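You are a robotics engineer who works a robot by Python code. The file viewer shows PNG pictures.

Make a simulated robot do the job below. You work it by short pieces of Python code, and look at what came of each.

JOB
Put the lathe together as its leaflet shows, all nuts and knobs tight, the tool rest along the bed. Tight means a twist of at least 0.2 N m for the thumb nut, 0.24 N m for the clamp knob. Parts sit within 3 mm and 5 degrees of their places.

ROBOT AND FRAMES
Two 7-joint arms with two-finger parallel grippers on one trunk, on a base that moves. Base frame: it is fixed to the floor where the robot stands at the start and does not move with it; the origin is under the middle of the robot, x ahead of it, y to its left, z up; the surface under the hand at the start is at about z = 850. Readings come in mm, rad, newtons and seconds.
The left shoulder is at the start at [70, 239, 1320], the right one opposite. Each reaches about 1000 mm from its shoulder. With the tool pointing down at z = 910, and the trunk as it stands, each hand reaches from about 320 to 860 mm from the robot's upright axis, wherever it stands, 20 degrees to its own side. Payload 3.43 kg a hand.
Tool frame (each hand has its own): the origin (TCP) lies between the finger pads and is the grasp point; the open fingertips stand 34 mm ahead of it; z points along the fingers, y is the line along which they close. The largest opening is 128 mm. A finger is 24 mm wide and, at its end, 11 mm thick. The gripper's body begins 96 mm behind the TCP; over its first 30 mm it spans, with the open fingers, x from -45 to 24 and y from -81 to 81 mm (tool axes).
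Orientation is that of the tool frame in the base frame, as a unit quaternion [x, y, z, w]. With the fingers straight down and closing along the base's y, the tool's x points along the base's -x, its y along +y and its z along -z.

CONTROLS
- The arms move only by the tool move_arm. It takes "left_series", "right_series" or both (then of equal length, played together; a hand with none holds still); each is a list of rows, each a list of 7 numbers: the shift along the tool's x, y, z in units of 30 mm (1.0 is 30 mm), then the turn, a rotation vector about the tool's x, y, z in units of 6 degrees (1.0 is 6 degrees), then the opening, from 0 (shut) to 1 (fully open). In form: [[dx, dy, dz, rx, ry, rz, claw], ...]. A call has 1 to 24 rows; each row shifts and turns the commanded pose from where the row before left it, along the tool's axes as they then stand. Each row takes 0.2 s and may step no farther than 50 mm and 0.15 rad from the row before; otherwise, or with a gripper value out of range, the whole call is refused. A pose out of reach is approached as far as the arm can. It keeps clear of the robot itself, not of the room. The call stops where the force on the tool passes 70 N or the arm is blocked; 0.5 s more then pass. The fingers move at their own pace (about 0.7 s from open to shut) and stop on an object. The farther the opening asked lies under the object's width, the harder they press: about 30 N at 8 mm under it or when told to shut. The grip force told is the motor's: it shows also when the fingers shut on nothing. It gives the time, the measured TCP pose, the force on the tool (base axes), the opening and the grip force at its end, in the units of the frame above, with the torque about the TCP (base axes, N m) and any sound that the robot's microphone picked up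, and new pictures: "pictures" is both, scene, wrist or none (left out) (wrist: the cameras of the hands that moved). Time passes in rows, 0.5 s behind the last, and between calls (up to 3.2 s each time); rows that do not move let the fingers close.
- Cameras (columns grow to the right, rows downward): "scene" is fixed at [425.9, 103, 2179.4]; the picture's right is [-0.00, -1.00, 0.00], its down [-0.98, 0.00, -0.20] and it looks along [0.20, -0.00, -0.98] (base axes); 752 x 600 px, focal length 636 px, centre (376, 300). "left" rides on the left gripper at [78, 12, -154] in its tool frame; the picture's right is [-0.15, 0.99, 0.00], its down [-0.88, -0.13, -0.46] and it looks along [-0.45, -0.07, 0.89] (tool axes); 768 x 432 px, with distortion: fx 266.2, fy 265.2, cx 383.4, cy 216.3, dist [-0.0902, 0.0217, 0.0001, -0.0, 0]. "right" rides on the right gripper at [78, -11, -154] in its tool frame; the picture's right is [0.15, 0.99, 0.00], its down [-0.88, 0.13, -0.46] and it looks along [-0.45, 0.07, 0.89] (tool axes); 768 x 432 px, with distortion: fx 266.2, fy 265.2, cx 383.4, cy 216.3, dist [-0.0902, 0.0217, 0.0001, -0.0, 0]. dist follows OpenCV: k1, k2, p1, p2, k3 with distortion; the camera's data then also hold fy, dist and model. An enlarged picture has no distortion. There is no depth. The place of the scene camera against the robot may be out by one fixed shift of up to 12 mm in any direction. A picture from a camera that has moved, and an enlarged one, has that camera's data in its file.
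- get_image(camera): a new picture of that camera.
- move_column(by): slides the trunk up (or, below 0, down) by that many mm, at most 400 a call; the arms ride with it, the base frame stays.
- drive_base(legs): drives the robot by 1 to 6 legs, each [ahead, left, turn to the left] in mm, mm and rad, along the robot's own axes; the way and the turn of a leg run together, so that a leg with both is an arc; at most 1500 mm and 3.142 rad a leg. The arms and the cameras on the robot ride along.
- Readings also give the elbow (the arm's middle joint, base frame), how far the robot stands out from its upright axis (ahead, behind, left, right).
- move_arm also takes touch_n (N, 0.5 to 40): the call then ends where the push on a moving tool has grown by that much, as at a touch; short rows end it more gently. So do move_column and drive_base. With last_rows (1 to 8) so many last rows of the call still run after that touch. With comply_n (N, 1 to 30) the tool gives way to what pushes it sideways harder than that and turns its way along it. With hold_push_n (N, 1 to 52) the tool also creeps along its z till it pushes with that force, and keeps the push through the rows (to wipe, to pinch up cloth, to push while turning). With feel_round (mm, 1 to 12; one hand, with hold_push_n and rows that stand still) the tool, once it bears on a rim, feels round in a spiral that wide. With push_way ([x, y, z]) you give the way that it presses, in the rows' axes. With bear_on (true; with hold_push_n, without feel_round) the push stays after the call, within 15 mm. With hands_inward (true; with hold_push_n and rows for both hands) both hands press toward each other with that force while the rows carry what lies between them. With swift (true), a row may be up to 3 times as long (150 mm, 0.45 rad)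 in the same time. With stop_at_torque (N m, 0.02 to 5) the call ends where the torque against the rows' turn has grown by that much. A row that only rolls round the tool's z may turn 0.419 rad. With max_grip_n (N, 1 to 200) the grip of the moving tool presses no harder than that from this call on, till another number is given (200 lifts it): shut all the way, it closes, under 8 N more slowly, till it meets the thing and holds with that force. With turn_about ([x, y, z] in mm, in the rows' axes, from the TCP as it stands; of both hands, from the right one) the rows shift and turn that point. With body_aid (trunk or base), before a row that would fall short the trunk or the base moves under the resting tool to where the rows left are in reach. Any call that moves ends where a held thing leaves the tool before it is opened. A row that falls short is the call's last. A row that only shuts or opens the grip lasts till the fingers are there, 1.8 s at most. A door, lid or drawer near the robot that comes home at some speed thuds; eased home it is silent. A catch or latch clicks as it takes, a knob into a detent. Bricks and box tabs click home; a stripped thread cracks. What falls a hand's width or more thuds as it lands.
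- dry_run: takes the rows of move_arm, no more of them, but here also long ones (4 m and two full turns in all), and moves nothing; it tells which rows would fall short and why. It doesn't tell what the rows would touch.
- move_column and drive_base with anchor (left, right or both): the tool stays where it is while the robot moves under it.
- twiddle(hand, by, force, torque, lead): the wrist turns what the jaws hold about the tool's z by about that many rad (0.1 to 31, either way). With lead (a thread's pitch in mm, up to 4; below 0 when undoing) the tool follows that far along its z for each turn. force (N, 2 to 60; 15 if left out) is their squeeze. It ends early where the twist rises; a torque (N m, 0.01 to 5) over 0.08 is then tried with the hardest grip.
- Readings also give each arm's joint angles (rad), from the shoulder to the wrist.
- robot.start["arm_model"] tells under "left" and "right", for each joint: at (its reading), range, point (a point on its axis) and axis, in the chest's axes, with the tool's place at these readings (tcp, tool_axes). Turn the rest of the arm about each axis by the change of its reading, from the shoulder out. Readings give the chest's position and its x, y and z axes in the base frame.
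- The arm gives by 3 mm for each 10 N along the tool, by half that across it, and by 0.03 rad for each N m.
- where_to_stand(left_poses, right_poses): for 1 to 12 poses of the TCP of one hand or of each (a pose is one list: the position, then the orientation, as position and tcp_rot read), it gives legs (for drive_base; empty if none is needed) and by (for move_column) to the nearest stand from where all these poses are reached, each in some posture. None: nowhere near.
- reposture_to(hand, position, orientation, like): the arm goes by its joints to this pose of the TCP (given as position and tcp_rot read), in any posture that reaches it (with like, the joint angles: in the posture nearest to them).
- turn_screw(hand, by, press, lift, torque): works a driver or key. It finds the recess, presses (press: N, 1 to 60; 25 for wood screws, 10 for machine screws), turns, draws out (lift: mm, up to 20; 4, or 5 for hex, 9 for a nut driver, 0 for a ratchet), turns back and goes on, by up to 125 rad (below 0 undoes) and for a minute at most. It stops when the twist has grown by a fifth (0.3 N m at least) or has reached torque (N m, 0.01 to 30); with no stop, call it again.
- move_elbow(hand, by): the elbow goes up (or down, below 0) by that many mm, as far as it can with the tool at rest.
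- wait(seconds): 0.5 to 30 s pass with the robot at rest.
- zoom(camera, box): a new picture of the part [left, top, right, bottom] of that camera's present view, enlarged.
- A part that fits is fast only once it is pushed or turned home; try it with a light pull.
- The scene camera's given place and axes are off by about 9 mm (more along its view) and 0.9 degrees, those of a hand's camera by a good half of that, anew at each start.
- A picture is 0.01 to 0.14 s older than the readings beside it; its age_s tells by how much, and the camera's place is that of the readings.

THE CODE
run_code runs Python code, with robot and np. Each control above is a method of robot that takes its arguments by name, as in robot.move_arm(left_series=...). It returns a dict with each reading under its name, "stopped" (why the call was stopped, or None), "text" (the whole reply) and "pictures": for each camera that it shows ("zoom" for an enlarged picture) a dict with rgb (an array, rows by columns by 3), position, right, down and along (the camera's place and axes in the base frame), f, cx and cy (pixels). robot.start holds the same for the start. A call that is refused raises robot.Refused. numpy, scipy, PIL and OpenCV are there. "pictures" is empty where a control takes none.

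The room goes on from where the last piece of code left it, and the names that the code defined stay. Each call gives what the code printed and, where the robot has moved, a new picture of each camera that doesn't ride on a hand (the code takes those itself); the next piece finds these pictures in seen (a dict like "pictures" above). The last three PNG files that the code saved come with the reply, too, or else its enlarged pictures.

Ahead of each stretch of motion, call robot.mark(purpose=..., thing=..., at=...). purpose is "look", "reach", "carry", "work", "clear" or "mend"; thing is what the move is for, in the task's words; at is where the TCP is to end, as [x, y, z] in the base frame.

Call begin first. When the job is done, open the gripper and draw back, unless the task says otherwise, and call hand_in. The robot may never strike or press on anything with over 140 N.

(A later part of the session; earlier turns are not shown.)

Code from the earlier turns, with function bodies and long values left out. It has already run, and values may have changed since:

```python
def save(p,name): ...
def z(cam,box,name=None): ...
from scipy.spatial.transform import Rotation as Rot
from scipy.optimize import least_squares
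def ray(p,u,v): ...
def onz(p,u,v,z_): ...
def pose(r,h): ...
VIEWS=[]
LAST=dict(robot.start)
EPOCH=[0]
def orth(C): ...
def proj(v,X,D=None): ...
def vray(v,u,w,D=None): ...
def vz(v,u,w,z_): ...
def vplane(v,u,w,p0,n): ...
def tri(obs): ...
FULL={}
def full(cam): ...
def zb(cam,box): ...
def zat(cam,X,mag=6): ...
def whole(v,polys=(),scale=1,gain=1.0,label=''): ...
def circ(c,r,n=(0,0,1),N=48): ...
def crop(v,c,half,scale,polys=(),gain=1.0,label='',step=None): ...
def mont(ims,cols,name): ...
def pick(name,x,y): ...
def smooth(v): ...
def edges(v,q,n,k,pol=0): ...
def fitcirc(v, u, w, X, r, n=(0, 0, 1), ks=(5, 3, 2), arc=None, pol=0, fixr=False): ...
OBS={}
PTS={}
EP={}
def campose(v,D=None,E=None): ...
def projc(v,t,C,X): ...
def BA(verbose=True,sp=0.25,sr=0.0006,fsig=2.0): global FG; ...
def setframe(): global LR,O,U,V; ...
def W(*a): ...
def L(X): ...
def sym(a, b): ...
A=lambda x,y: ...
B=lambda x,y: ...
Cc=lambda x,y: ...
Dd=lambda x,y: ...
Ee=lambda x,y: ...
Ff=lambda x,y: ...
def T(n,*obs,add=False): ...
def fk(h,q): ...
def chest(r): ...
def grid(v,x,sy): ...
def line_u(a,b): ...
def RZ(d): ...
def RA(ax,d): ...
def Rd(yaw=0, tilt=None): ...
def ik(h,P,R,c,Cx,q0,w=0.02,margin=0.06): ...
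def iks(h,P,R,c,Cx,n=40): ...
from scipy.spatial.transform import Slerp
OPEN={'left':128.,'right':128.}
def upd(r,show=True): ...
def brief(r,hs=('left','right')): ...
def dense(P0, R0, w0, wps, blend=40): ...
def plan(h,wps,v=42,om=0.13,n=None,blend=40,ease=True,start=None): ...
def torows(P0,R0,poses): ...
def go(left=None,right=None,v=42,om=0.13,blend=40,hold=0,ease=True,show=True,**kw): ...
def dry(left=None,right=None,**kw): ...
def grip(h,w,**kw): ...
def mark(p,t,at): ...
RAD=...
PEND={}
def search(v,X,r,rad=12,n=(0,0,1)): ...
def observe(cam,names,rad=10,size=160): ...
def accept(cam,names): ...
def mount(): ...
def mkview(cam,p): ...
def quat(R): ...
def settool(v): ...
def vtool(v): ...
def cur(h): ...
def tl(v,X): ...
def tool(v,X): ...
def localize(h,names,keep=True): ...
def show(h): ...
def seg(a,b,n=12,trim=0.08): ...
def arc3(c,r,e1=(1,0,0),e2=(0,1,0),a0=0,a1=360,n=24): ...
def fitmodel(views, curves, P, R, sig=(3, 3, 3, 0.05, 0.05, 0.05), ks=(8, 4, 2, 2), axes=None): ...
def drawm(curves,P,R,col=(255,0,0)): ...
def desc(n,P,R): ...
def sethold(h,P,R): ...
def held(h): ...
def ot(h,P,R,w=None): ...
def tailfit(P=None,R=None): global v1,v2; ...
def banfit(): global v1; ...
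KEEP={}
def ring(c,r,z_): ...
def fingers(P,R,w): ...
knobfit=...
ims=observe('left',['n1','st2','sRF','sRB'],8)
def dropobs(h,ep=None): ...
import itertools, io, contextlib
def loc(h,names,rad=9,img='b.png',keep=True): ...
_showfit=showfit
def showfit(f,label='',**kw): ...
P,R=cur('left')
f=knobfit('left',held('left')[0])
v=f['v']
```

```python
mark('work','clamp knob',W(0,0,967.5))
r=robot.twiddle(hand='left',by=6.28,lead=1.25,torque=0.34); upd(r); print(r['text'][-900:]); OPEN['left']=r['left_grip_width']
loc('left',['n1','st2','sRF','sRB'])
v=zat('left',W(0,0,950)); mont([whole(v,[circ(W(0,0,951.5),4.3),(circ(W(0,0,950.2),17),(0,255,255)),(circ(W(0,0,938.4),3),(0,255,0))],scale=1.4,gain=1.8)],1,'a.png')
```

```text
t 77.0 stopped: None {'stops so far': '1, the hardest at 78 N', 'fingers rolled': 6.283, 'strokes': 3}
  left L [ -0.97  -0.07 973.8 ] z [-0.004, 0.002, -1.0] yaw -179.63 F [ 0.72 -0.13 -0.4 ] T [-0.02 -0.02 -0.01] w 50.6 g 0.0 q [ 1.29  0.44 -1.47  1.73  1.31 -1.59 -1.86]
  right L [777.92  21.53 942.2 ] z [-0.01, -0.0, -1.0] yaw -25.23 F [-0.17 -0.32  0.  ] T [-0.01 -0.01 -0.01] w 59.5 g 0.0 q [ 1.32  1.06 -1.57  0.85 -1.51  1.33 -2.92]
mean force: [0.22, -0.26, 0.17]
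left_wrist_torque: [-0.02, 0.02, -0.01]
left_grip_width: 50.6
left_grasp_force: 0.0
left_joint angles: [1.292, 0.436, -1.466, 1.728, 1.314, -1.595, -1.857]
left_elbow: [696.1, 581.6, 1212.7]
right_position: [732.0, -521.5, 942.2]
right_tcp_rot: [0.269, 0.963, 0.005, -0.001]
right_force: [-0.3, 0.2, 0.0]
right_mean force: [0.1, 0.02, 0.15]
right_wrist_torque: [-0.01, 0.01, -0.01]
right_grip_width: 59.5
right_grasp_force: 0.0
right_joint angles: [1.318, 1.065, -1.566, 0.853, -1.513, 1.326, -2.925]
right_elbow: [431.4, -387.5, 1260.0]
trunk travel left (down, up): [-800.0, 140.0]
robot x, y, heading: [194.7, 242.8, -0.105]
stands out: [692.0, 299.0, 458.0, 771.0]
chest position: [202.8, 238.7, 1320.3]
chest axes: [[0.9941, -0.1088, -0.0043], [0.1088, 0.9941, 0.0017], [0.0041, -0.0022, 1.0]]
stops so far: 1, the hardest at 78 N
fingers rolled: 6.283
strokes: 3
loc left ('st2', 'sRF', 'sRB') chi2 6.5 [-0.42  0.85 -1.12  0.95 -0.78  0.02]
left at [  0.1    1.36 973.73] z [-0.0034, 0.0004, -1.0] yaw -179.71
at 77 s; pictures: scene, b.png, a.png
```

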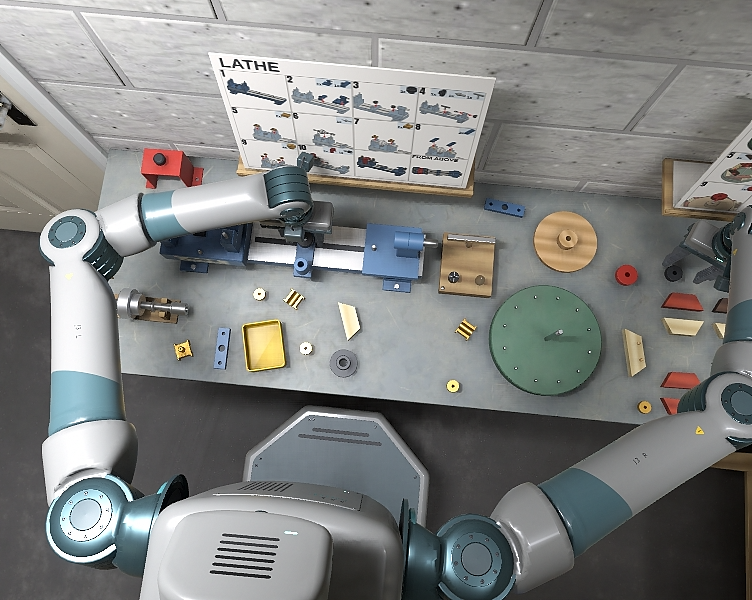

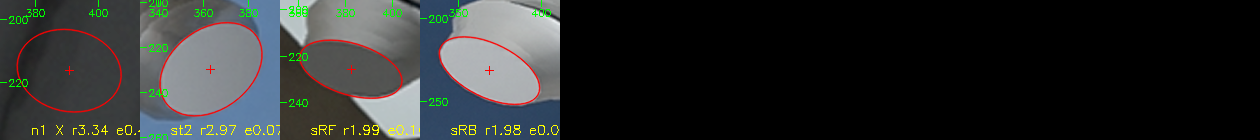

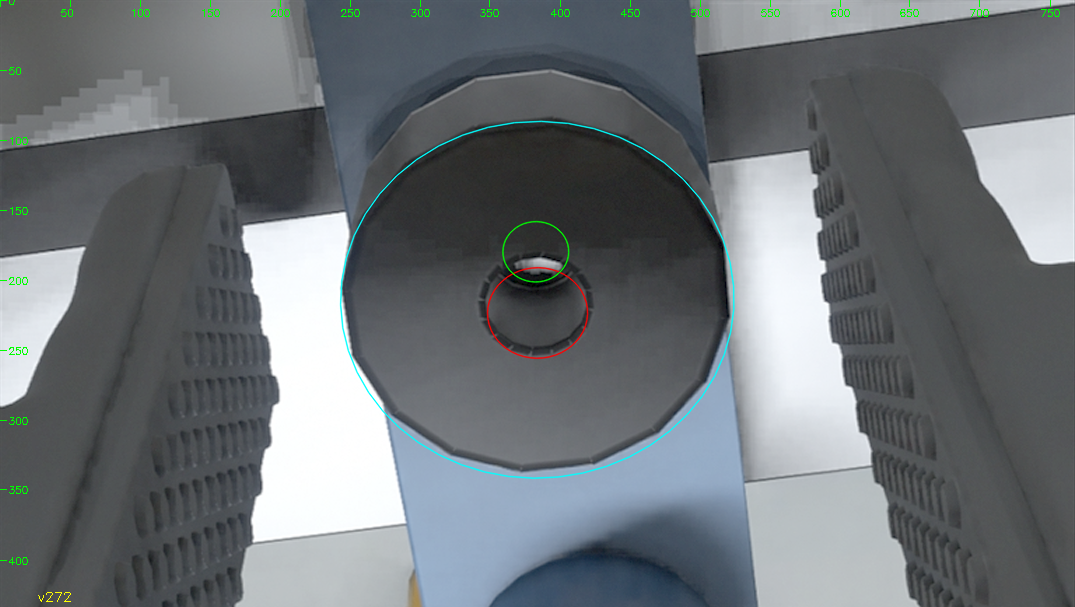

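```python
full('scene'); vs=zb('scene',[265,135,355,207])
P,R=cur('left')
def boxl(x0,x1,y0,y1,z0,z1):
    return [np.array([[x0,y0,z_],[x1,y0,z_],[x1,y1,z_],[x0,y1,z_],[x0,y0,z_]]) for z_ in (z0,z1)]
mont([whole(vs,[P+R@[78,11.5,-153.5]]+[(circ(P+R@[0,0,-165],rr),(0,255,255)) for rr in (90,100,110)],scale=1.3,gain=1.3)],1,'a.png')
mont([whole(FULL['left'],gain=1.3),whole(VIEWS[158],gain=1.2)],1,'b.png')
```

```text
at 77 s; pictures: a.png, b.png
```

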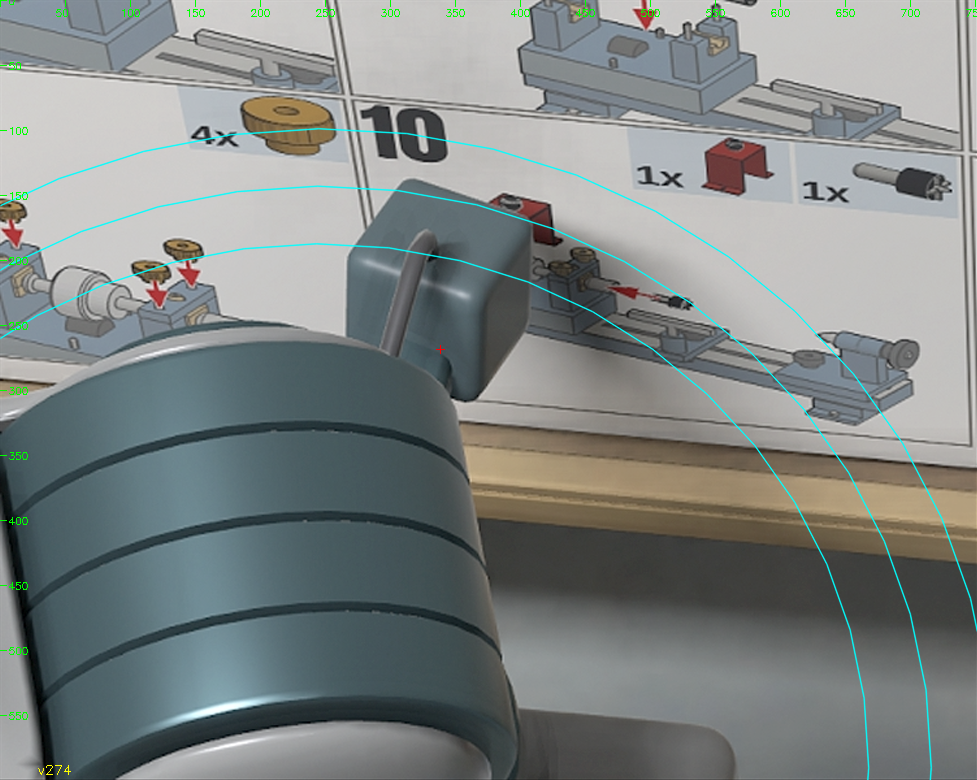

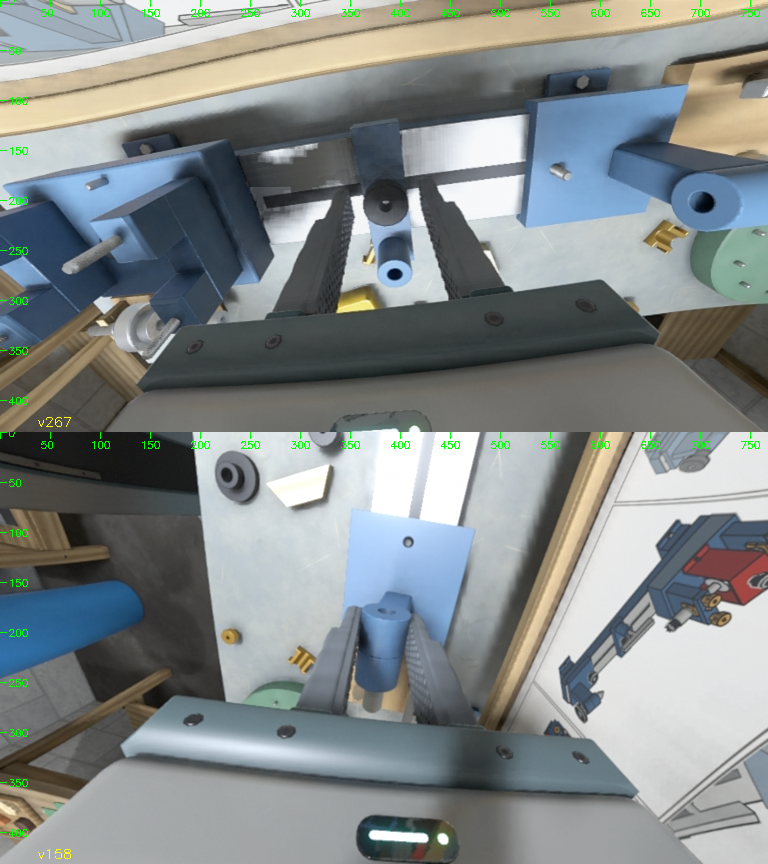

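```python
print('panel line',line_u(A(800,427),B(300,13)),'lip top front',line_u(A(800,498),B(400,79)))
v158=VIEWS[158]; X,e=tri([(VIEWS[0],394,173),(v158,590,158)]); print(L(X),e)
```

```text
panel line [  93.55 1072.96] lip top front [  81.28 1071.56]
[156.39 159.67 961.38] [12.02, 12.02]
at 77 s; pictures: none, as the robot has not moved
```

```python
a_line=A(800,427); a_lip=A(800,498); a_bot=A(800,447)
vs2=zb('scene',[345,140,425,190])
mont([crop(v158,(620,160),(140,150),3.2,gain=1.1)],1,'a.png'); mont([whole(vs2,scale=1.3)],1,'b.png')
```

```text
at 77 s; pictures: a.png, b.png
```

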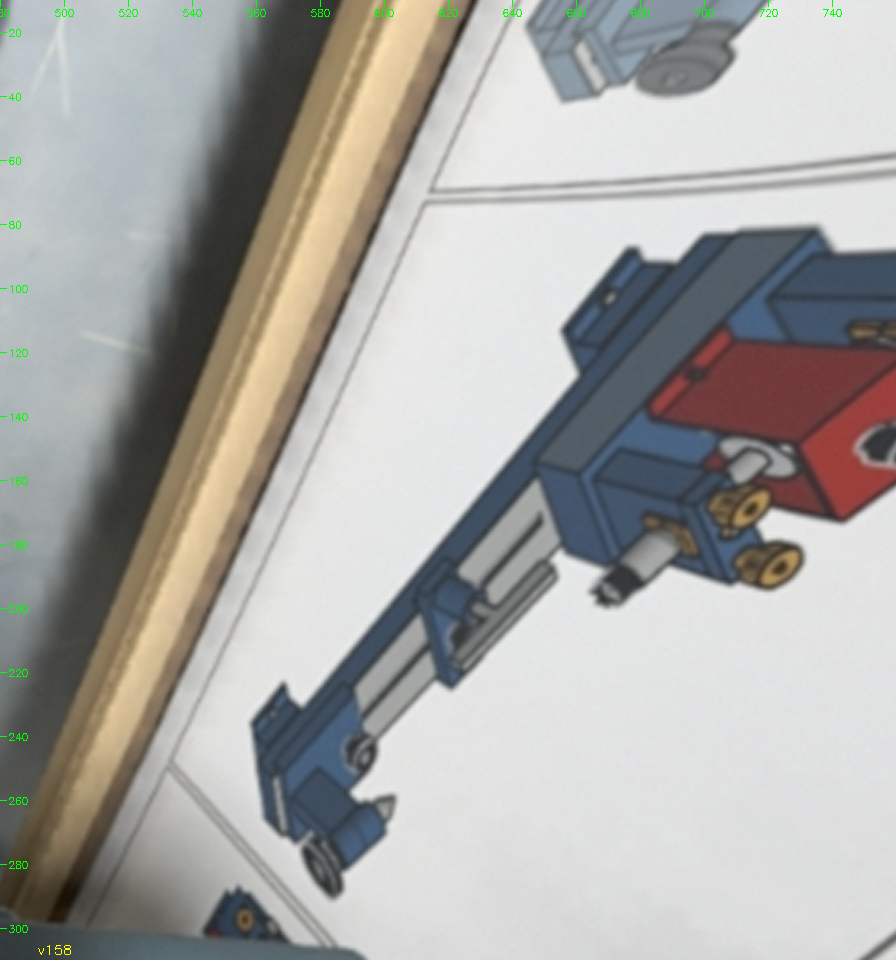

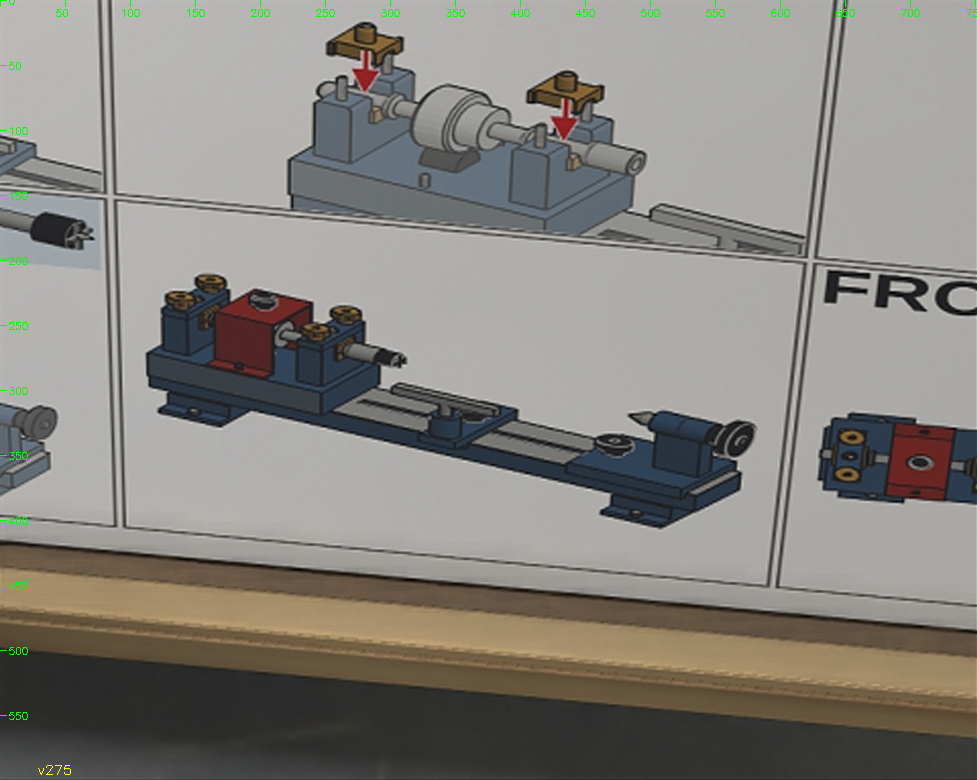

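```python
T('panel corner',A(425,203),B(125,526)); T('nut',A(778,567),B(346,313)); T('corner2',A(173,762),B(768,586))
print('lip top front',line_u(A(250,300),B(400,643)),'bottom',line_u(A(213,300),B(400,688)))
```

```text
panel corner [  95.76   98.75 1058.97] [0.14, 0.14]
nut [ 129.38  109.06 1122.76] [0.11, 0.11]
corner2 [ 195.17   98.36 1060.26] [0.16, 0.16]
lip top front [120.45 965.57] bottom [132.64 913.37]
at 77 s; pictures: none, as the robot has not moved
```

```python
r=robot.twiddle(hand='left',by=31,lead=1.25,torque=0.34); upd(r); print(r['text'][-500:]); OPEN['left']=r['left_grip_width']
loc('left',['n1','st2','sRF','sRB'])
v=zat('left',W(0,0,945)); mont([whole(v,[circ(W(0,0,943.8),4.3),(circ(W(0,0,943.8),17),(0,255,255)),(circ(W(0,0,938.4),3),(0,255,0))],scale=1.4,gain=1.8)],1,'a.png')
```

```text
t 153.6 stopped: the twist at the wrist rose to the torque asked for {'stops so far': '1, the hardest at 78 N', 'fingers rolled': 18.797, 'strokes': 8}
  left L [  0.25  -0.24 970.6 ] z [-0.011, 0.009, -1.0] yaw -172.42 F [ 1.19 -0.78 -0.5 ] T [0.01 0.01 0.01] w 50.6 g 0.0 q [ 1.19  0.42 -1.33  1.73  1.22 -1.7  -1.76]
  right L [778.12  21.55 942.2 ] z [-0.011, -0.002, -1.0] yaw -25.34 F [0.07 0.31 0.7 ] T [-0.    0.01  0.  ] w 59.5 g 0.0 q [ 1.32  1.06 -1.57  0.85 -1.51  1.33 -2.92]
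ight_joint angles: [1.318, 1.065, -1.566, 0.853, -1.513, 1.326, -2.925]
right_elbow: [431.4, -387.5, 1260.0]
trunk travel left (down, up): [-801.0, 139.0]
robot x, y, heading: [194.7, 242.7, -0.105]
stands out: [689.0, 299.0, 457.0, 771.0]
chest position: [202.8, 238.6, 1320.3]
chest axes: [[0.9941, -0.1088, -0.0042], [0.1088, 0.9941, 0.0018], [0.004, -0.0022, 1.0]]
stops so far: 1, the hardest at 78 N
fingers rolled: 18.797
strokes: 8
stopped: the twist at the wrist rose to the torque asked for
loc left ('st2',) chi2 2.0 [ 0.16 -0.91  0.57  0.65 -0.07 -0.28]
left at [  0.26   0.49 970.4 ] z [-0.0115, 0.0092, -0.9999] yaw -172.44
at 154 s; pictures: scene, b.png, a.png
```

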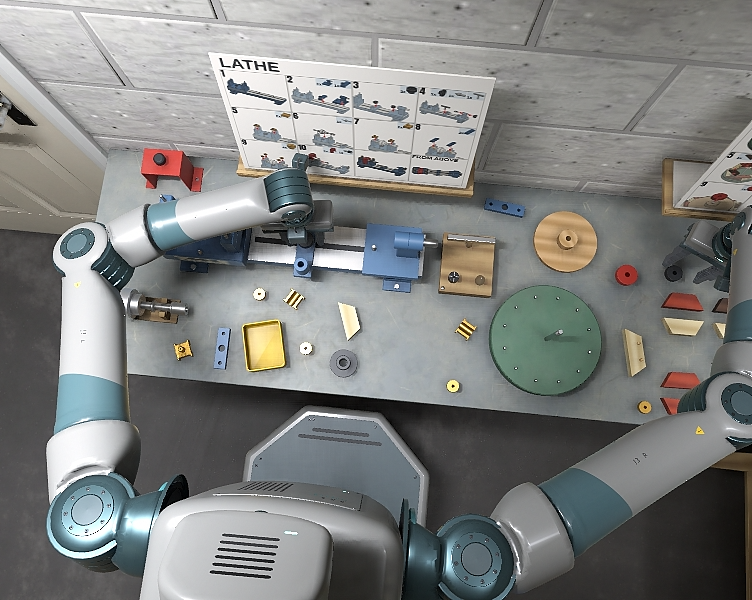

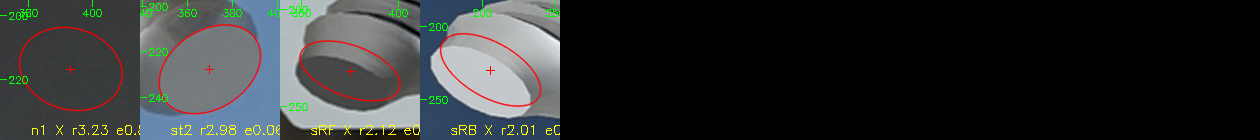

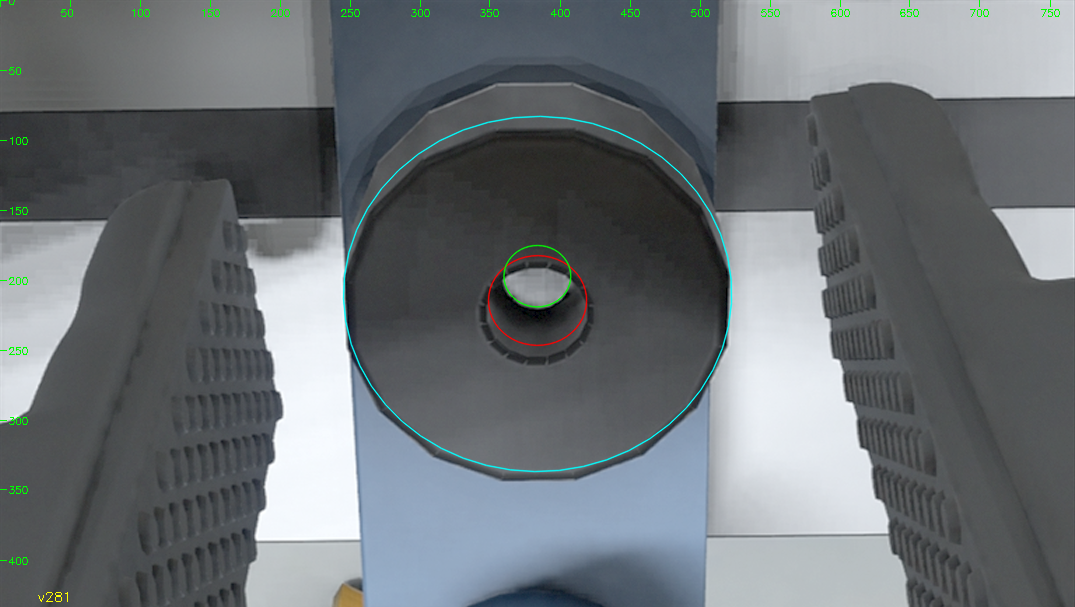

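```python
f=fitcirc(v,*pick('a.png',537,312)[1:],W(0,0,946.5),5.0,ks=(2,2)); print('rim',L(f['c']),f['r'],f['err']); print('z if on axis',L(vplane(v,*f['uv'],W(0,0,0),V)))
P,R=cur('left')
r=go(left=[(W(0,0,970.3),Rd(-127.4),46)],om=0.14,show=False)
r=grip('left',0)
y0=pose(LAST,'left')[1]
r=robot.move_arm(left_series=[[0,0,0,0,0,0.25,0]]*8,stop_at_torque=0.3); upd(r)
print('turned',Rot.from_matrix(y0.T@pose(LAST,'left')[1]).as_rotvec())
```

```text
rim [ -0.07  -0.04 946.5 ] 4.918187326757627 0.15092855538369937
z if on axis [ -0.07  -0.   946.59]
t 156.2 stopped: None {"left joints allow a turn about the tool's z of": [2.094, -4.014], 'stops so far': '1, the hardest at 78 N'}
  left L [ -0.22  -0.49 970.1 ] z [0.004, 0.005, -1.0] yaw -127.50 F [2.22 0.84 0.  ] T [0.01 0.01 0.03] w 31.2 g 29.9 q [ 1.12  0.41 -1.23  1.74  1.18 -1.76 -1.01]
t 157.1 stopped: stopped in row 3 (left hand): the torque grew by the amount asked; the commanded pose is now the measured one {"left joints allow a turn about the tool's z of": [2.094, -4.189], 'stops so far': '1, the hardest at 78 N', 'stopped in row 3 (left hand)': 'the torque grew by the amount asked; the commanded pose is now the measured one'}
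  left L [ -0.49  -0.82 970.1 ] z [0.003, -0.001, -1.0] yaw -127.86 F [0.97 0.3  0.3 ] T [-0.1   0.11 -0.13] w 30.7 g 30.3 q [ 1.12  0.41 -1.23  1.73  1.18 -1.76 -1.01]
  right L [778.02  21.54 942.2 ] z [-0.01, -0.0, -1.0] yaw -25.23 F [ 0.15 -0.49  0.  ] T [ 0.   -0.03 -0.03] w 59.5 g 0.1 q [ 1.32  1.06 -1.57  0.85 -1.51  1.33 -2.92]
turned [ 0.01 -0.    0.01]
at 157 s; pictures: scene
```

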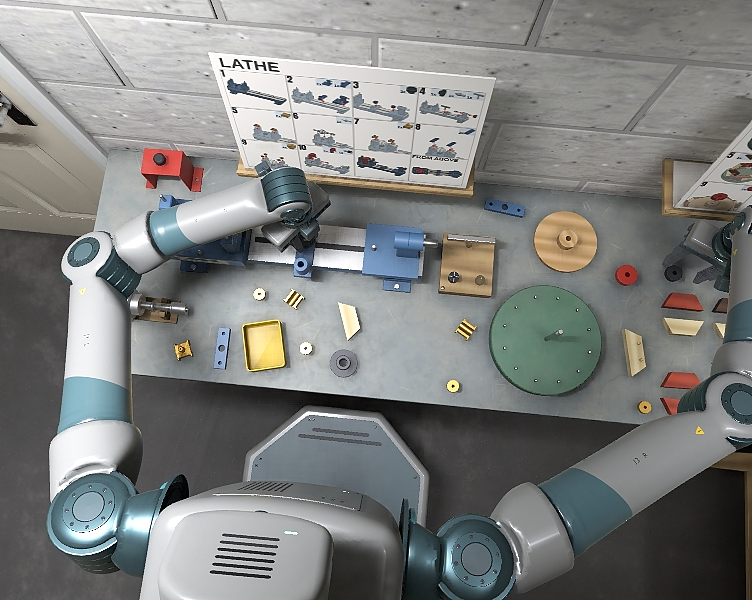

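```python
ZT=848.4; ZAX=920.5+79.2
def Rlean(az,alpha,cam_top):
    # tool leans so that its z points toward azimuth az (deg from +U toward +V), alpha from the vertical
    a=np.array([np.cos(np.radians(az)),np.sin(np.radians(az)),0]); al=np.radians(alpha)
    z_=a*np.sin(al)+np.array([0,0,-np.cos(al)]); x_=(a*np.cos(al)+np.array([0,0,np.sin(al)]))*(1 if cam_top else -1)
    return LR@np.stack([x_,np.cross(z_,x_),z_],1)
def rotU(d): return Rot.from_rotvec(U*np.radians(d)).as_matrix()
c,Cx=chest(LAST)
def track(h,poses,q0,n=12):
    q=np.array(q0); out=[]; P0,R0=poses[0]
    for P,R in poses[1:]:
        sl=Slerp([0,1],Rot.from_matrix([R0,R]))
        for t in np.linspace(0,1,n+1)[1:]: q,ep,er=ik(h,P0+(P-P0)*t,sl(t).as_matrix(),c,Cx,q)
        out.append((q.copy(),ep,er)); P0,R0=P,R
    return out
al=40
for top in (False,True):
  for az in (0,30,-40):
    for roll in (0,30):
        Rp=Rlean(az,al,top); Rq=rotU(roll)@Rlean(0,90-al,not top)
        Pp=W(100,-235,858)-30*Rp[:,2]; Pq=W(262,0,ZAX)-30*Rq[:,2]
        o=track('left',[cur('left'),(W(0,-80,1040),Rd(-90 if not top else 0)),(Pp,Rp),(Pp+[0,0,120],Rp),(Pq,Rq)],LAST['left_joint angles'])
        print('cam top at pick',top,'az',az,'roll',roll,'turn %.0f'%np.degrees(Rot.from_matrix(Rp.T@Rq).magnitude()),o[1][0],'%.0f'%o[1][1],o[3][0],'%.0f %.0f'%o[3][1:])
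```

```text
cam top at pick False az 0 roll 0 turn 180 [ 0.46  0.62 -1.12  2.26  0.89 -1.15 -0.28] 0 [ 1.87  0.01 -2.51  1.61  1.01  0.3  -2.38] 0 0
cam top at pick False az 0 roll 30 turn 159 [ 0.46  0.62 -1.12  2.26  0.89 -1.15 -0.28] 0 [ 0.44 -0.12 -0.5   1.86  0.62 -1.41  2.08] 0 0
cam top at pick False az 30 roll 0 turn 159 [ 0.33  0.57 -1.19  2.41  0.3  -1.28  0.37] 0 [ 0.55 -0.34 -0.19  1.61  0.66 -1.82  2.2 ] 0 0
cam top at pick False az 30 roll 30 turn 139 [ 0.33  0.57 -1.19  2.41  0.3  -1.28  0.37] 0 [ 0.34 -0.34 -0.28  1.86  0.47 -1.57  1.82] 0 0
cam top at pick False az -40 roll 0 turn 152 [ 0.66  0.49 -1.14  1.95  1.42 -1.4  -1.05] 0 [ 1.87  0.01 -2.5   1.61  1.    0.3  -2.37] 0 0
cam top at pick False az -40 roll 30 turn 173 [ 0.66  0.49 -1.14  1.95  1.42 -1.4  -1.05] 0 [ 1.35  0.34 -1.77  1.86  0.59 -0.54 -2.94] 0 0
cam top at pick True az 0 roll 0 turn 180 [ 0.27  0.51 -0.86  2.26  0.89 -1.34  2.7 ] 0 [ 1.64 -0.34  2.51  1.65 -1.28 -1.83  2.94] 245 29
cam top at pick True az 0 roll 30 turn 159 [ 0.27  0.51 -0.86  2.26  0.89 -1.34  2.7 ] 0 [ 1.52 -0.34  2.51  1.27 -1.06 -1.73  2.94] 211 26
cam top at pick True az 30 roll 0 turn 159 [-0.09  0.28 -0.66  2.41  0.34 -1.47  2.94] 0 [ 1.64 -0.34  2.51  1.65 -1.28 -1.83  2.94] 245 29
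cam top at pick True az 30 roll 30 turn 139 [-0.09  0.28 -0.66  2.41  0.34 -1.47  2.94] 0 [ 1.52 -0.34  2.51  1.27 -1.06 -1.73  2.94] 211 26
cam top at pick True az -40 roll 0 turn 152 [ 0.56  0.44 -0.99  1.95  1.36 -1.53  2.07] 0 [ 0.96  0.23 -1.08  1.61  1.34 -1.07 -0.47] 0 0
cam top at pick True az -40 roll 30 turn 173 [ 0.56  0.44 -0.99  1.95  1.36 -1.53  2.07] 0 [ 1.14  0.35 -1.51  1.86  0.73 -0.69 -0.12] 0 0
at 157 s; pictures: none, as the robot has not moved
```

```python
AL=40; Rhp=Rlean(-50,AL,True); hwc=np.r_[PTS['hw'][:2],ZT]
def slant_grasp(R,base,gap=2.0,ahead=0.0):
    # TCP such that the fingers' lowest corner is `gap` above `base`, `ahead` beyond it along the lean
    sx=-1 if R[2,0]>0 else 1
    a=R[:,2].copy(); a[2]=0; a/=np.linalg.norm(a)
    return base+[0,0,gap]+a*ahead-R@np.array([12*sx,0,34.])
Php=slant_grasp(Rhp,hwc,2.5,-1.0); Hh=Php-55*Rhp[:,2]; print(L(Php),L(Hh))
P,R=cur('left')
wl=[(P+[0,0,55],R,50),(W(20,-110,1045),Rd(-50),70),(Hh-50*Rhp[:,2],Rhp,80),(Hh,Rhp,80)]
rl=dry(left=wl+[(Php,None)])
Rhq=Rlean(0,90-AL,False)
if 'every' in rl['text']:
    mark('clear','clamp knob',P+[0,0,55]); r=grip('left',48)
    mark('reach','handwheel',Php); r=go(left=wl,v=40,om=0.145,blend=30)
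    loc('left',['hw','n2','n3'])
    mont([whole(FULL['left'])],1,'a.png')
```

```text
[  90.62 -224.2   884.66] [  67.89 -197.12  926.79]
every row is in reach
t 157.7 stopped: None {"left joints allow a turn about the tool's z of": [2.094, -4.189], 'stops so far': '1, the hardest at 78 N'}
  left L [ -0.38  -0.91 970.1 ] z [0.003, -0.001, -1.0] yaw -127.86 F [ 0.38 -0.76  0.6 ] T [-0.01 -0.   -0.03] w 47.5 g 0.0 q [ 1.12  0.41 -1.23  1.73  1.18 -1.77 -1.01]
t 164.0 stopped: None {"left joints allow a turn about the tool's z of": [4.887, -1.047], 'stops so far': '1, the hardest at 78 N'}
  left L [  68.11 -196.84  926.8 ] z [0.416, -0.492, -0.765] yaw 40.14 F [ 0.28  0.23 -0.2 ] T [0.03 0.01 0.05] w 80.1 g 0.0 q [ 0.93  0.52 -1.31  1.91  1.66 -1.38  1.96]
loc left ('hw', 'n2', 'n3') chi2 3.1 [ 1.27 -1.03  0.93  0.5   0.03 -0.11]
left at [  68.13 -195.88  926.72] z [0.4155, -0.4908, -0.7658] yaw 40.24
at 164 s; pictures: scene, b.png, a.png
```

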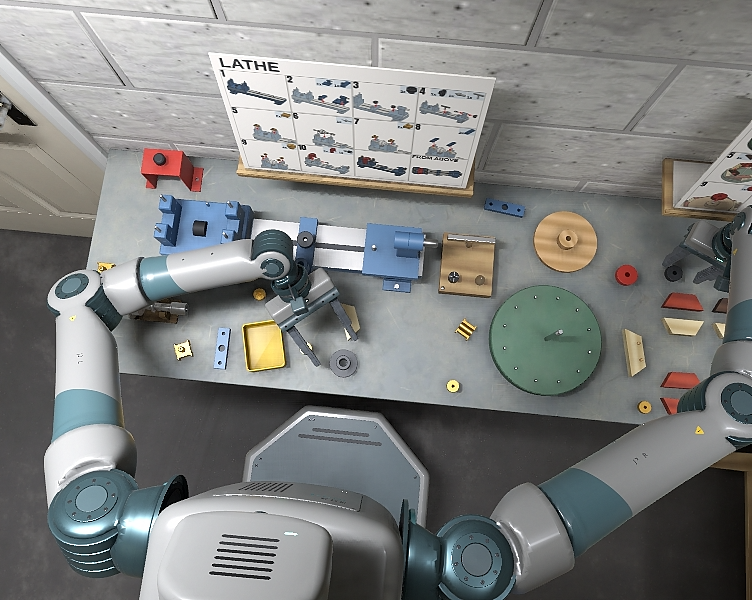

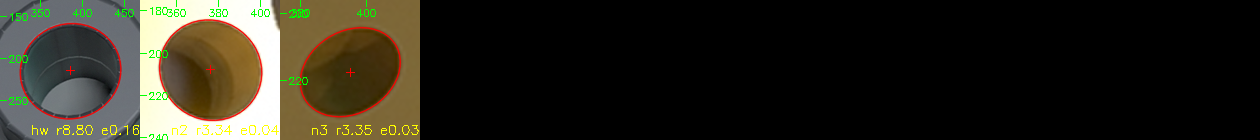

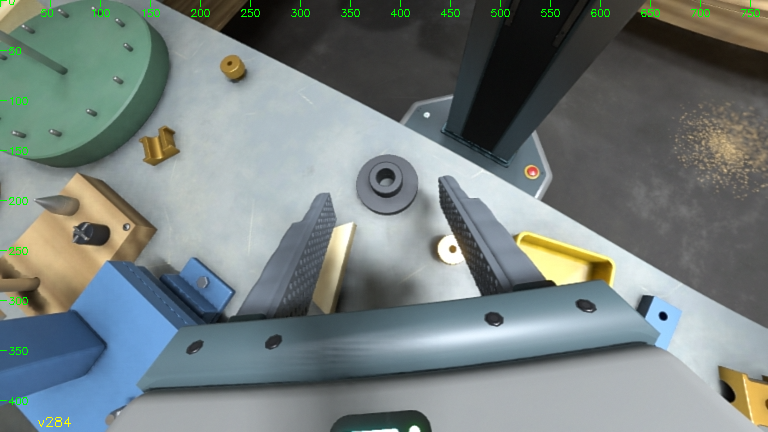

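```python
KEEP['n3']=zat('left',PTS['n3']); KEEP['ls2']=zb('left',[95,110,223,182]); KEEP['cent']=zb('left',[20,180,148,252])
mont([whole(KEEP[k],gain=1.3) for k in ('n3','ls2','cent')],1,'c.png')
RAD['k2']=4.35
loc('right',['k2','wd','c1b'])
k=PTS['k2']; Pg=k+[0,0,23.5]
mark('reach','clamp knob',Pg)
r=go(right=[(Pg+[0,0,24],Rd(-30),50),(Pg,Rd(-30),46)],v=15,blend=3,touch_n=8)
if not r['stopped']:
    r=grip('right',0)
    loc('right',['wd','c1b'])
    f=knobfit('right',k); P,R=cur('right'); print('knob in tool',R.T@(f['c']-P),f['r'])
    v=f['v']; mont([whole(v,[circ(f['c'],f['r']),circ(f['c'],17)],scale=1.4,gain=1.8)],1,'a.png')
```

```text
loc right ('k2', 'wd', 'c1b') chi2 4.5 [-0.61  1.44 -0.11 -0.18  0.51 -0.9 ]
right at [777.86  20.96 941.78] z [-0.0094, -0.0019, -1.0] yaw -25.26
t 166.4 stopped: None {"right joints allow a turn about the tool's z of": [5.934, 0.0], 'stops so far': '1, the hardest at 78 N'}
  right L [779.44  24.3  896.1 ] z [0.0, 0.002, -1.0] yaw -29.76 F [ 0.11  0.92 -0.3 ] T [ 0.02 -0.01 -0.01] w 46.7 g 0.1 q [ 1.24  1.   -1.56  0.74 -1.49  1.25 -2.9 ]
t 167.1 stopped: None {"right joints allow a turn about the tool's z of": [5.934, 0.0], 'stops so far': '1, the hardest at 78 N'}
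  right L [779.35  24.19 896.1 ] z [-0.0, -0.002, -1.0] yaw -29.87 F [ 0.36  0.44 -0.2 ] T [-0.03  0.02  0.01] w 32.5 g 29.8 q [ 1.24  1.   -1.55  0.74 -1.49  1.25 -2.9 ]
loc right ('wd',) chi2 1.0 [ 0.59  0.11  0.62 -0.25  0.35  0.18]
right at [779.67  23.73 896.62] z [-0.001, -0.0024, -1.0] yaw -29.83
knob in tool [ 0.04 -0.08 24.22] 4.413089276267506
at 167 s; pictures: scene, c.png, b.png, a.png
```

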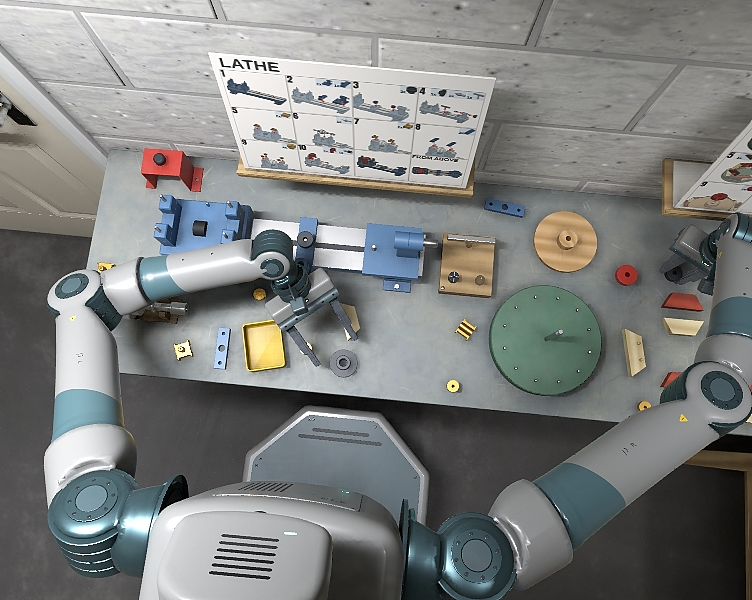

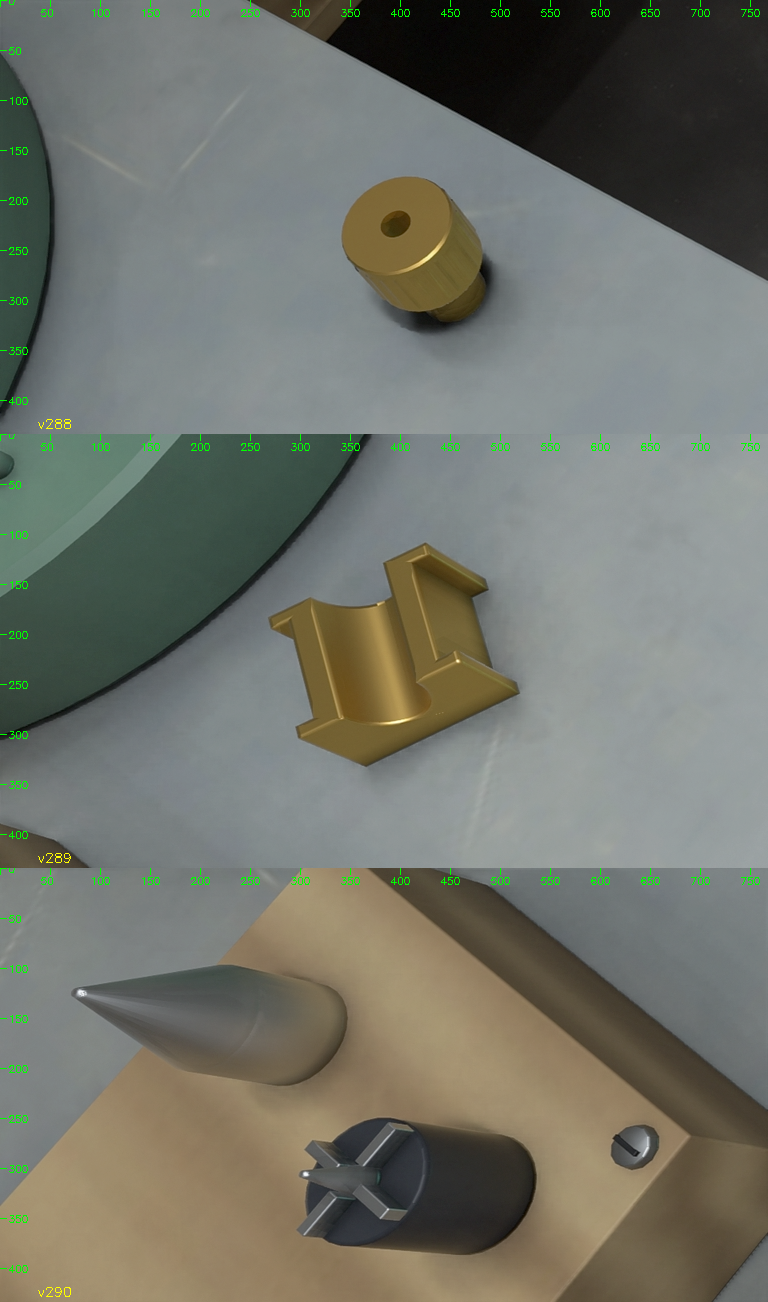

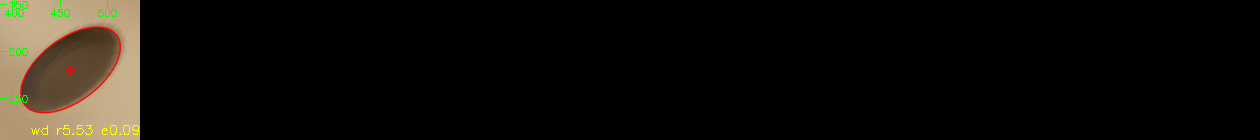

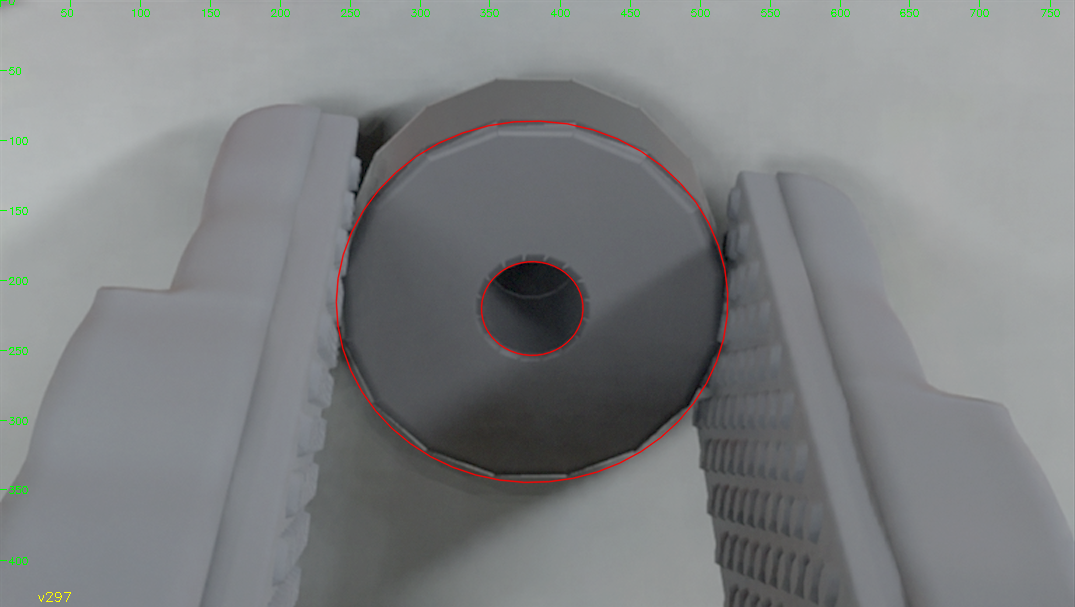

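```python
sethold('right',f['c'],cur('right')[1])
wp=[(W(776,15,975),Rd(-35)),(W(600,-15,1080),Rd(-50)),(W(260,-8,1098),Rd(-75)),(W(140,0,1092),Rd(-75)),(W(139.9,0,991),Rd(-60))]
rr=dry(right=wp)
if 'every' in rr['text']:
    mark('carry','clamp knob',W(139.9,0,970))
    r=go(right=wp,v=45,blend=35)
    PTS['bore0']=W(0,-55.9,958.7)
    loc('right',['n1','n2','n3','sRF','sRB','c1a','hw'])
    mont([whole(FULL['right'])],1,'a.png')
```

```text
every row is in reach
t 172.3 stopped: None {"right joints allow a turn about the tool's z of": [3.84, -2.094], 'stops so far': '1, the hardest at 78 N'}
  right L [139.82   1.62 988.8 ] z [0.002, 0.004, -1.0] yaw -60.09 F [-0.35  0.47  0.2 ] T [-0.01  0.01 -0.01] w 32.5 g 30.5 q [ 1.43  0.41 -1.62  1.72 -1.73  1.48 -0.78]
loc right ('n3',) chi2 0.1 [ 0.11 -0.3   0.16  0.1  -0.01 -0.08]
right at [139.53   1.57 988.94] z [0.0012, 0.0046, -1.0] yaw -60.07
at 172 s; pictures: scene, b.png, a.png
```

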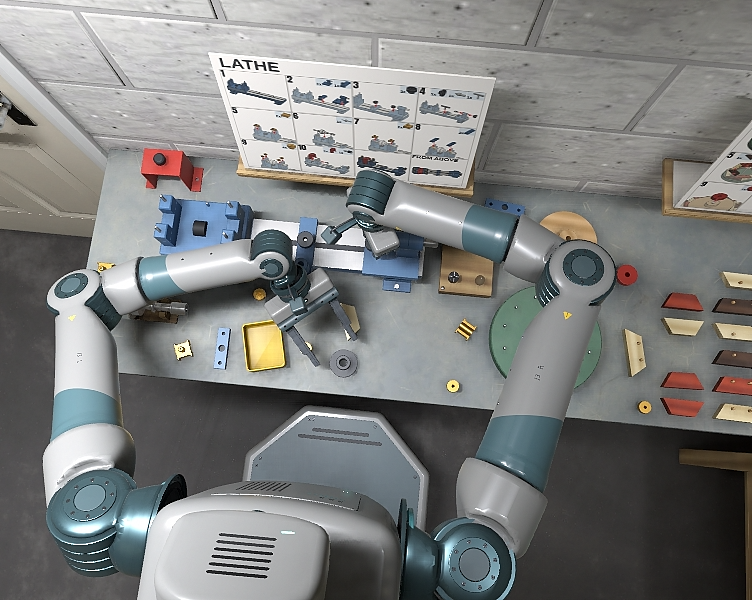

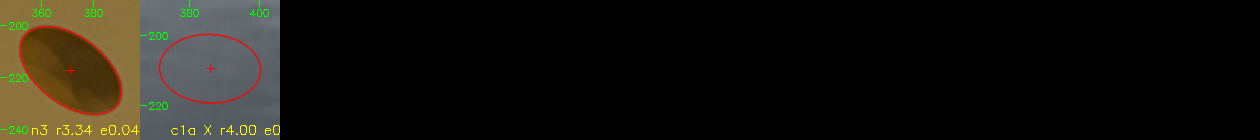

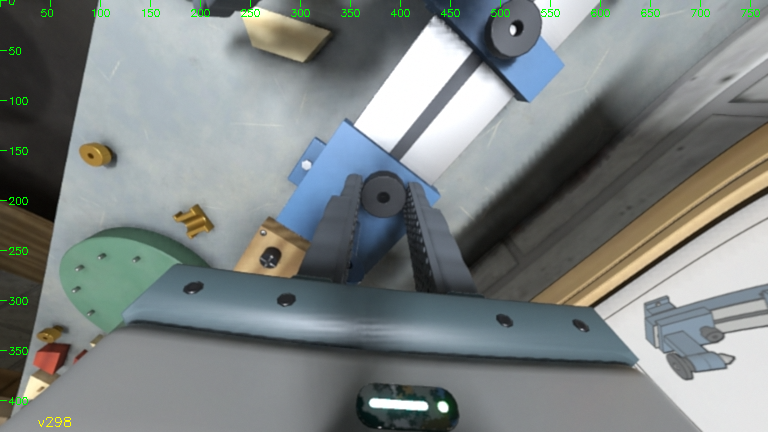

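```python
def locm(h,items,pts=(),ks=(10,5,2,2),img='a.png'):
    # items: list of (view, curves in the lathe frame); pts: landmark names already accepted in this epoch
    key=(h,EPOCH[0]); e=EP.get(key,np.zeros(6)).copy(); sig=np.array([.0015,.0015,.0015,.6,.6,.6])
    po=[(n,o) for n in OBS for o in OBS[n] if o[0]['cam']==h and o[0]['epoch']==EPOCH[0]]
    for k in ks:
        EP[key]=e; data=[]
        for v,cs in items:
            X=W(np.concatenate([c[0] for c in cs])); Tn=np.concatenate([c[1] for c in cs])@LR.T
            q=proj(v,X); H_,W_=v['rgb'].shape[:2]; m=(q[:,0]>k+3)&(q[:,0]<W_-k-3)&(q[:,1]>k+3)&(q[:,1]<H_-k-3)
            if m.sum()<3: continue
            tq=proj(v,X+0.01*Tn)-q; nn=np.stack([tq[:,1],-tq[:,0]],1); nn/=np.linalg.norm(nn,axis=1)[:,None]
            ee,g=edges(v,q[m],nn[m],k); data.append((v,X[m],nn[m],ee,np.clip(g/np.median(g),0,1)))
        def res(x):
            return np.concatenate([((projc(v,*campose(v,None,{key:x}),X)-ee)*nn).sum(1)*w/1.5 for v,X,nn,ee,w in data]+[(projc(o[0],*campose(o[0],None,{key:x}),PTS[n])-o[1:])/0.8 for n,o in po]+[x/sig])
        s=least_squares(res,e,loss='soft_l1',f_scale=1.0,x_scale=sig); e=s.x
    EP[key]=e; print('locm',np.r_[e[:3]*1000,e[3:]],'med %.2f'%np.median(np.abs(s.fun[:-6]))); show(h)
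    if img: mont([whole(v,[W(c[0]) for c in cs],gain=1.3) for v,cs in items],1,img)
ZB=908.5
def slot(u0,u1): return [seg((u0,s*6,ZB),(u1,s*6,ZB)) for s in(-1,1)]
def bededge(u0,u1,ss=(1,)): return [seg((u0,s*44.5,ZB),(u1,s*44.5,ZB)) for s in ss]
TAILE=[seg((120.4,-53,920.5),(120.4,-10,920.5)),seg((120.4,-53.3,920.5),(165,-53.3,920.5))]
PTS['kn1']=W(0,0,946.55); RAD['kn1']=4.92
def loc_tail():
    loc('right',['kn1','n3'],img=None)
    locm('right',[(zat('right',W(105,-10,915),3),slot(60,112)+bededge(60,112)+TAILE)])
loc_tail()
P,R=cur('right'); print('bottom',L(P+48.2*R[:,2]))
r=go(right=[(W(139.9,0,988),Rd(-60)),(W(139.9,0,972),Rd(-60))],v=2.5,om=0.02,blend=0.5,touch_n=4)
loc_tail(); P,R=cur('right'); print('bottom',L(P+48.2*R[:,2]))
```

```text
loc right ('kn1', 'n3') chi2 0.9 [ 0.34 -0.3   0.96  0.09  0.3   0.16]
right at [139.15   1.56 989.16] z [0.001, 0.0046, -1.0] yaw -60.02
locm [ 3.69 -7.45  0.13 -2.18 -1.38  2.1 ] med 0.20
right at [140.48   0.47 991.19] z [-0.0031, 0.0113, -0.9999] yaw -60.07
bottom [140.33   1.01 943.  ]
t 173.8 stopped: stopped in row 5 (right hand): the force on the tool changed by as much as was asked; the commanded pose now lies on the row's line, as far along as the tool got {"right joints allow a turn about the tool's z of": [3.84, -2.094], 'stops so far': '1, the hardest at 78 N', 'stopped in row 5 (right hand)': "the force on the tool changed by as much as was asked; the commanded pose now lies on the row's line, as far along as the tool got"}
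  right L [138.64   1.39 986.1 ] z [0.008, -0.006, -1.0] yaw -60.09 F [ 1.1  -0.89 -0.1 ] T [ 0.01 -0.14 -0.03] w 32.5 g 29.6 q [ 1.42  0.4  -1.62  1.71 -1.72  1.49 -0.78]
loc right ('kn1', 'n3') chi2 1.6 [ 0.71  0.48 -0.05 -0.51  0.4  -0.16]
right at [139.25   1.   985.51] z [0.0066, -0.0064, -1.0] yaw -60.08
locm [ 5.57 -5.29 -0.53 -2.47 -1.61  1.79] med 0.21
right at [140.63   0.03 987.39] z [0.0012, -0.0011, -1.0] yaw -60.11
bottom [140.69  -0.02 939.19]
at 174 s; pictures: scene, a.png
```

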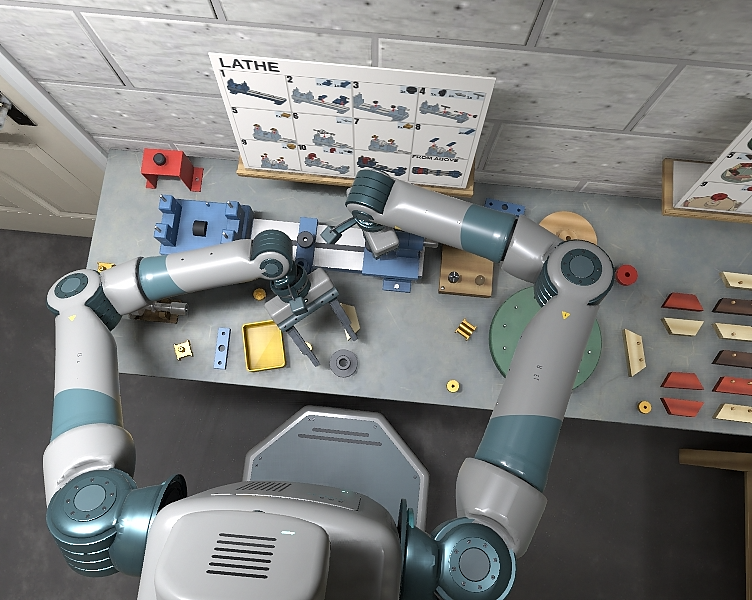

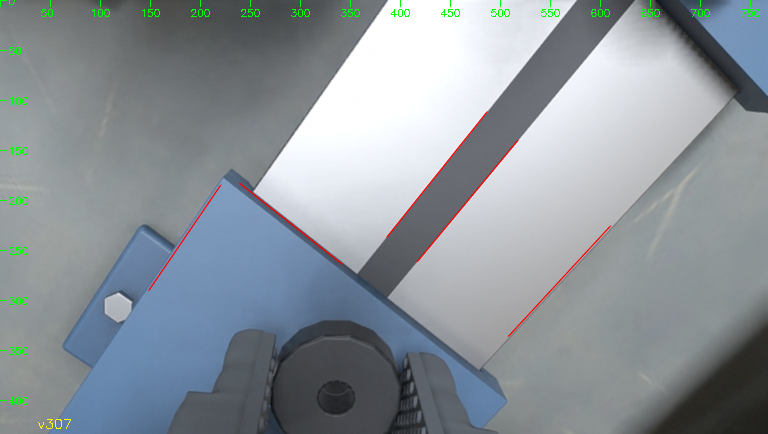

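```python
TAILE=[seg((120.4,-42,ZB),(120.4,-9,ZB)),seg((120.4,9,ZB),(120.4,42,ZB)),seg((120.4,-53.3,920.5),(165,-53.3,920.5))]
def loc_tail():
    loc('right',['kn1','n3'],img=None)
    locm('right',[(zat('right',W(105,-10,915),3),slot(40,112)+bededge(40,112)+TAILE)],ks=(4,2,2))
loc_tail(); P,R=cur('right'); print('bottom',L(P+48.2*R[:,2]))
f=knobfit('right',held('right')[0]); print('knob in tool',R.T@(f['c']-P),f['r'])
```

```text
loc right ('kn1', 'n3') chi2 1.6 [ 0.71  0.48 -0.05 -0.51  0.4  -0.16]
right at [139.24   1.   985.51] z [0.0066, -0.0064, -1.0] yaw -60.08
locm [ 0.35  1.63  0.13 -0.21  0.64 -0.49] med 0.17
right at [139.03   1.12 985.16] z [0.0071, -0.0075, -0.9999] yaw -60.07
bottom [139.37   0.76 936.96]
knob in tool [-0.09 -0.22 24.22] 4.429102420885752
at 174 s; pictures: a.png
```

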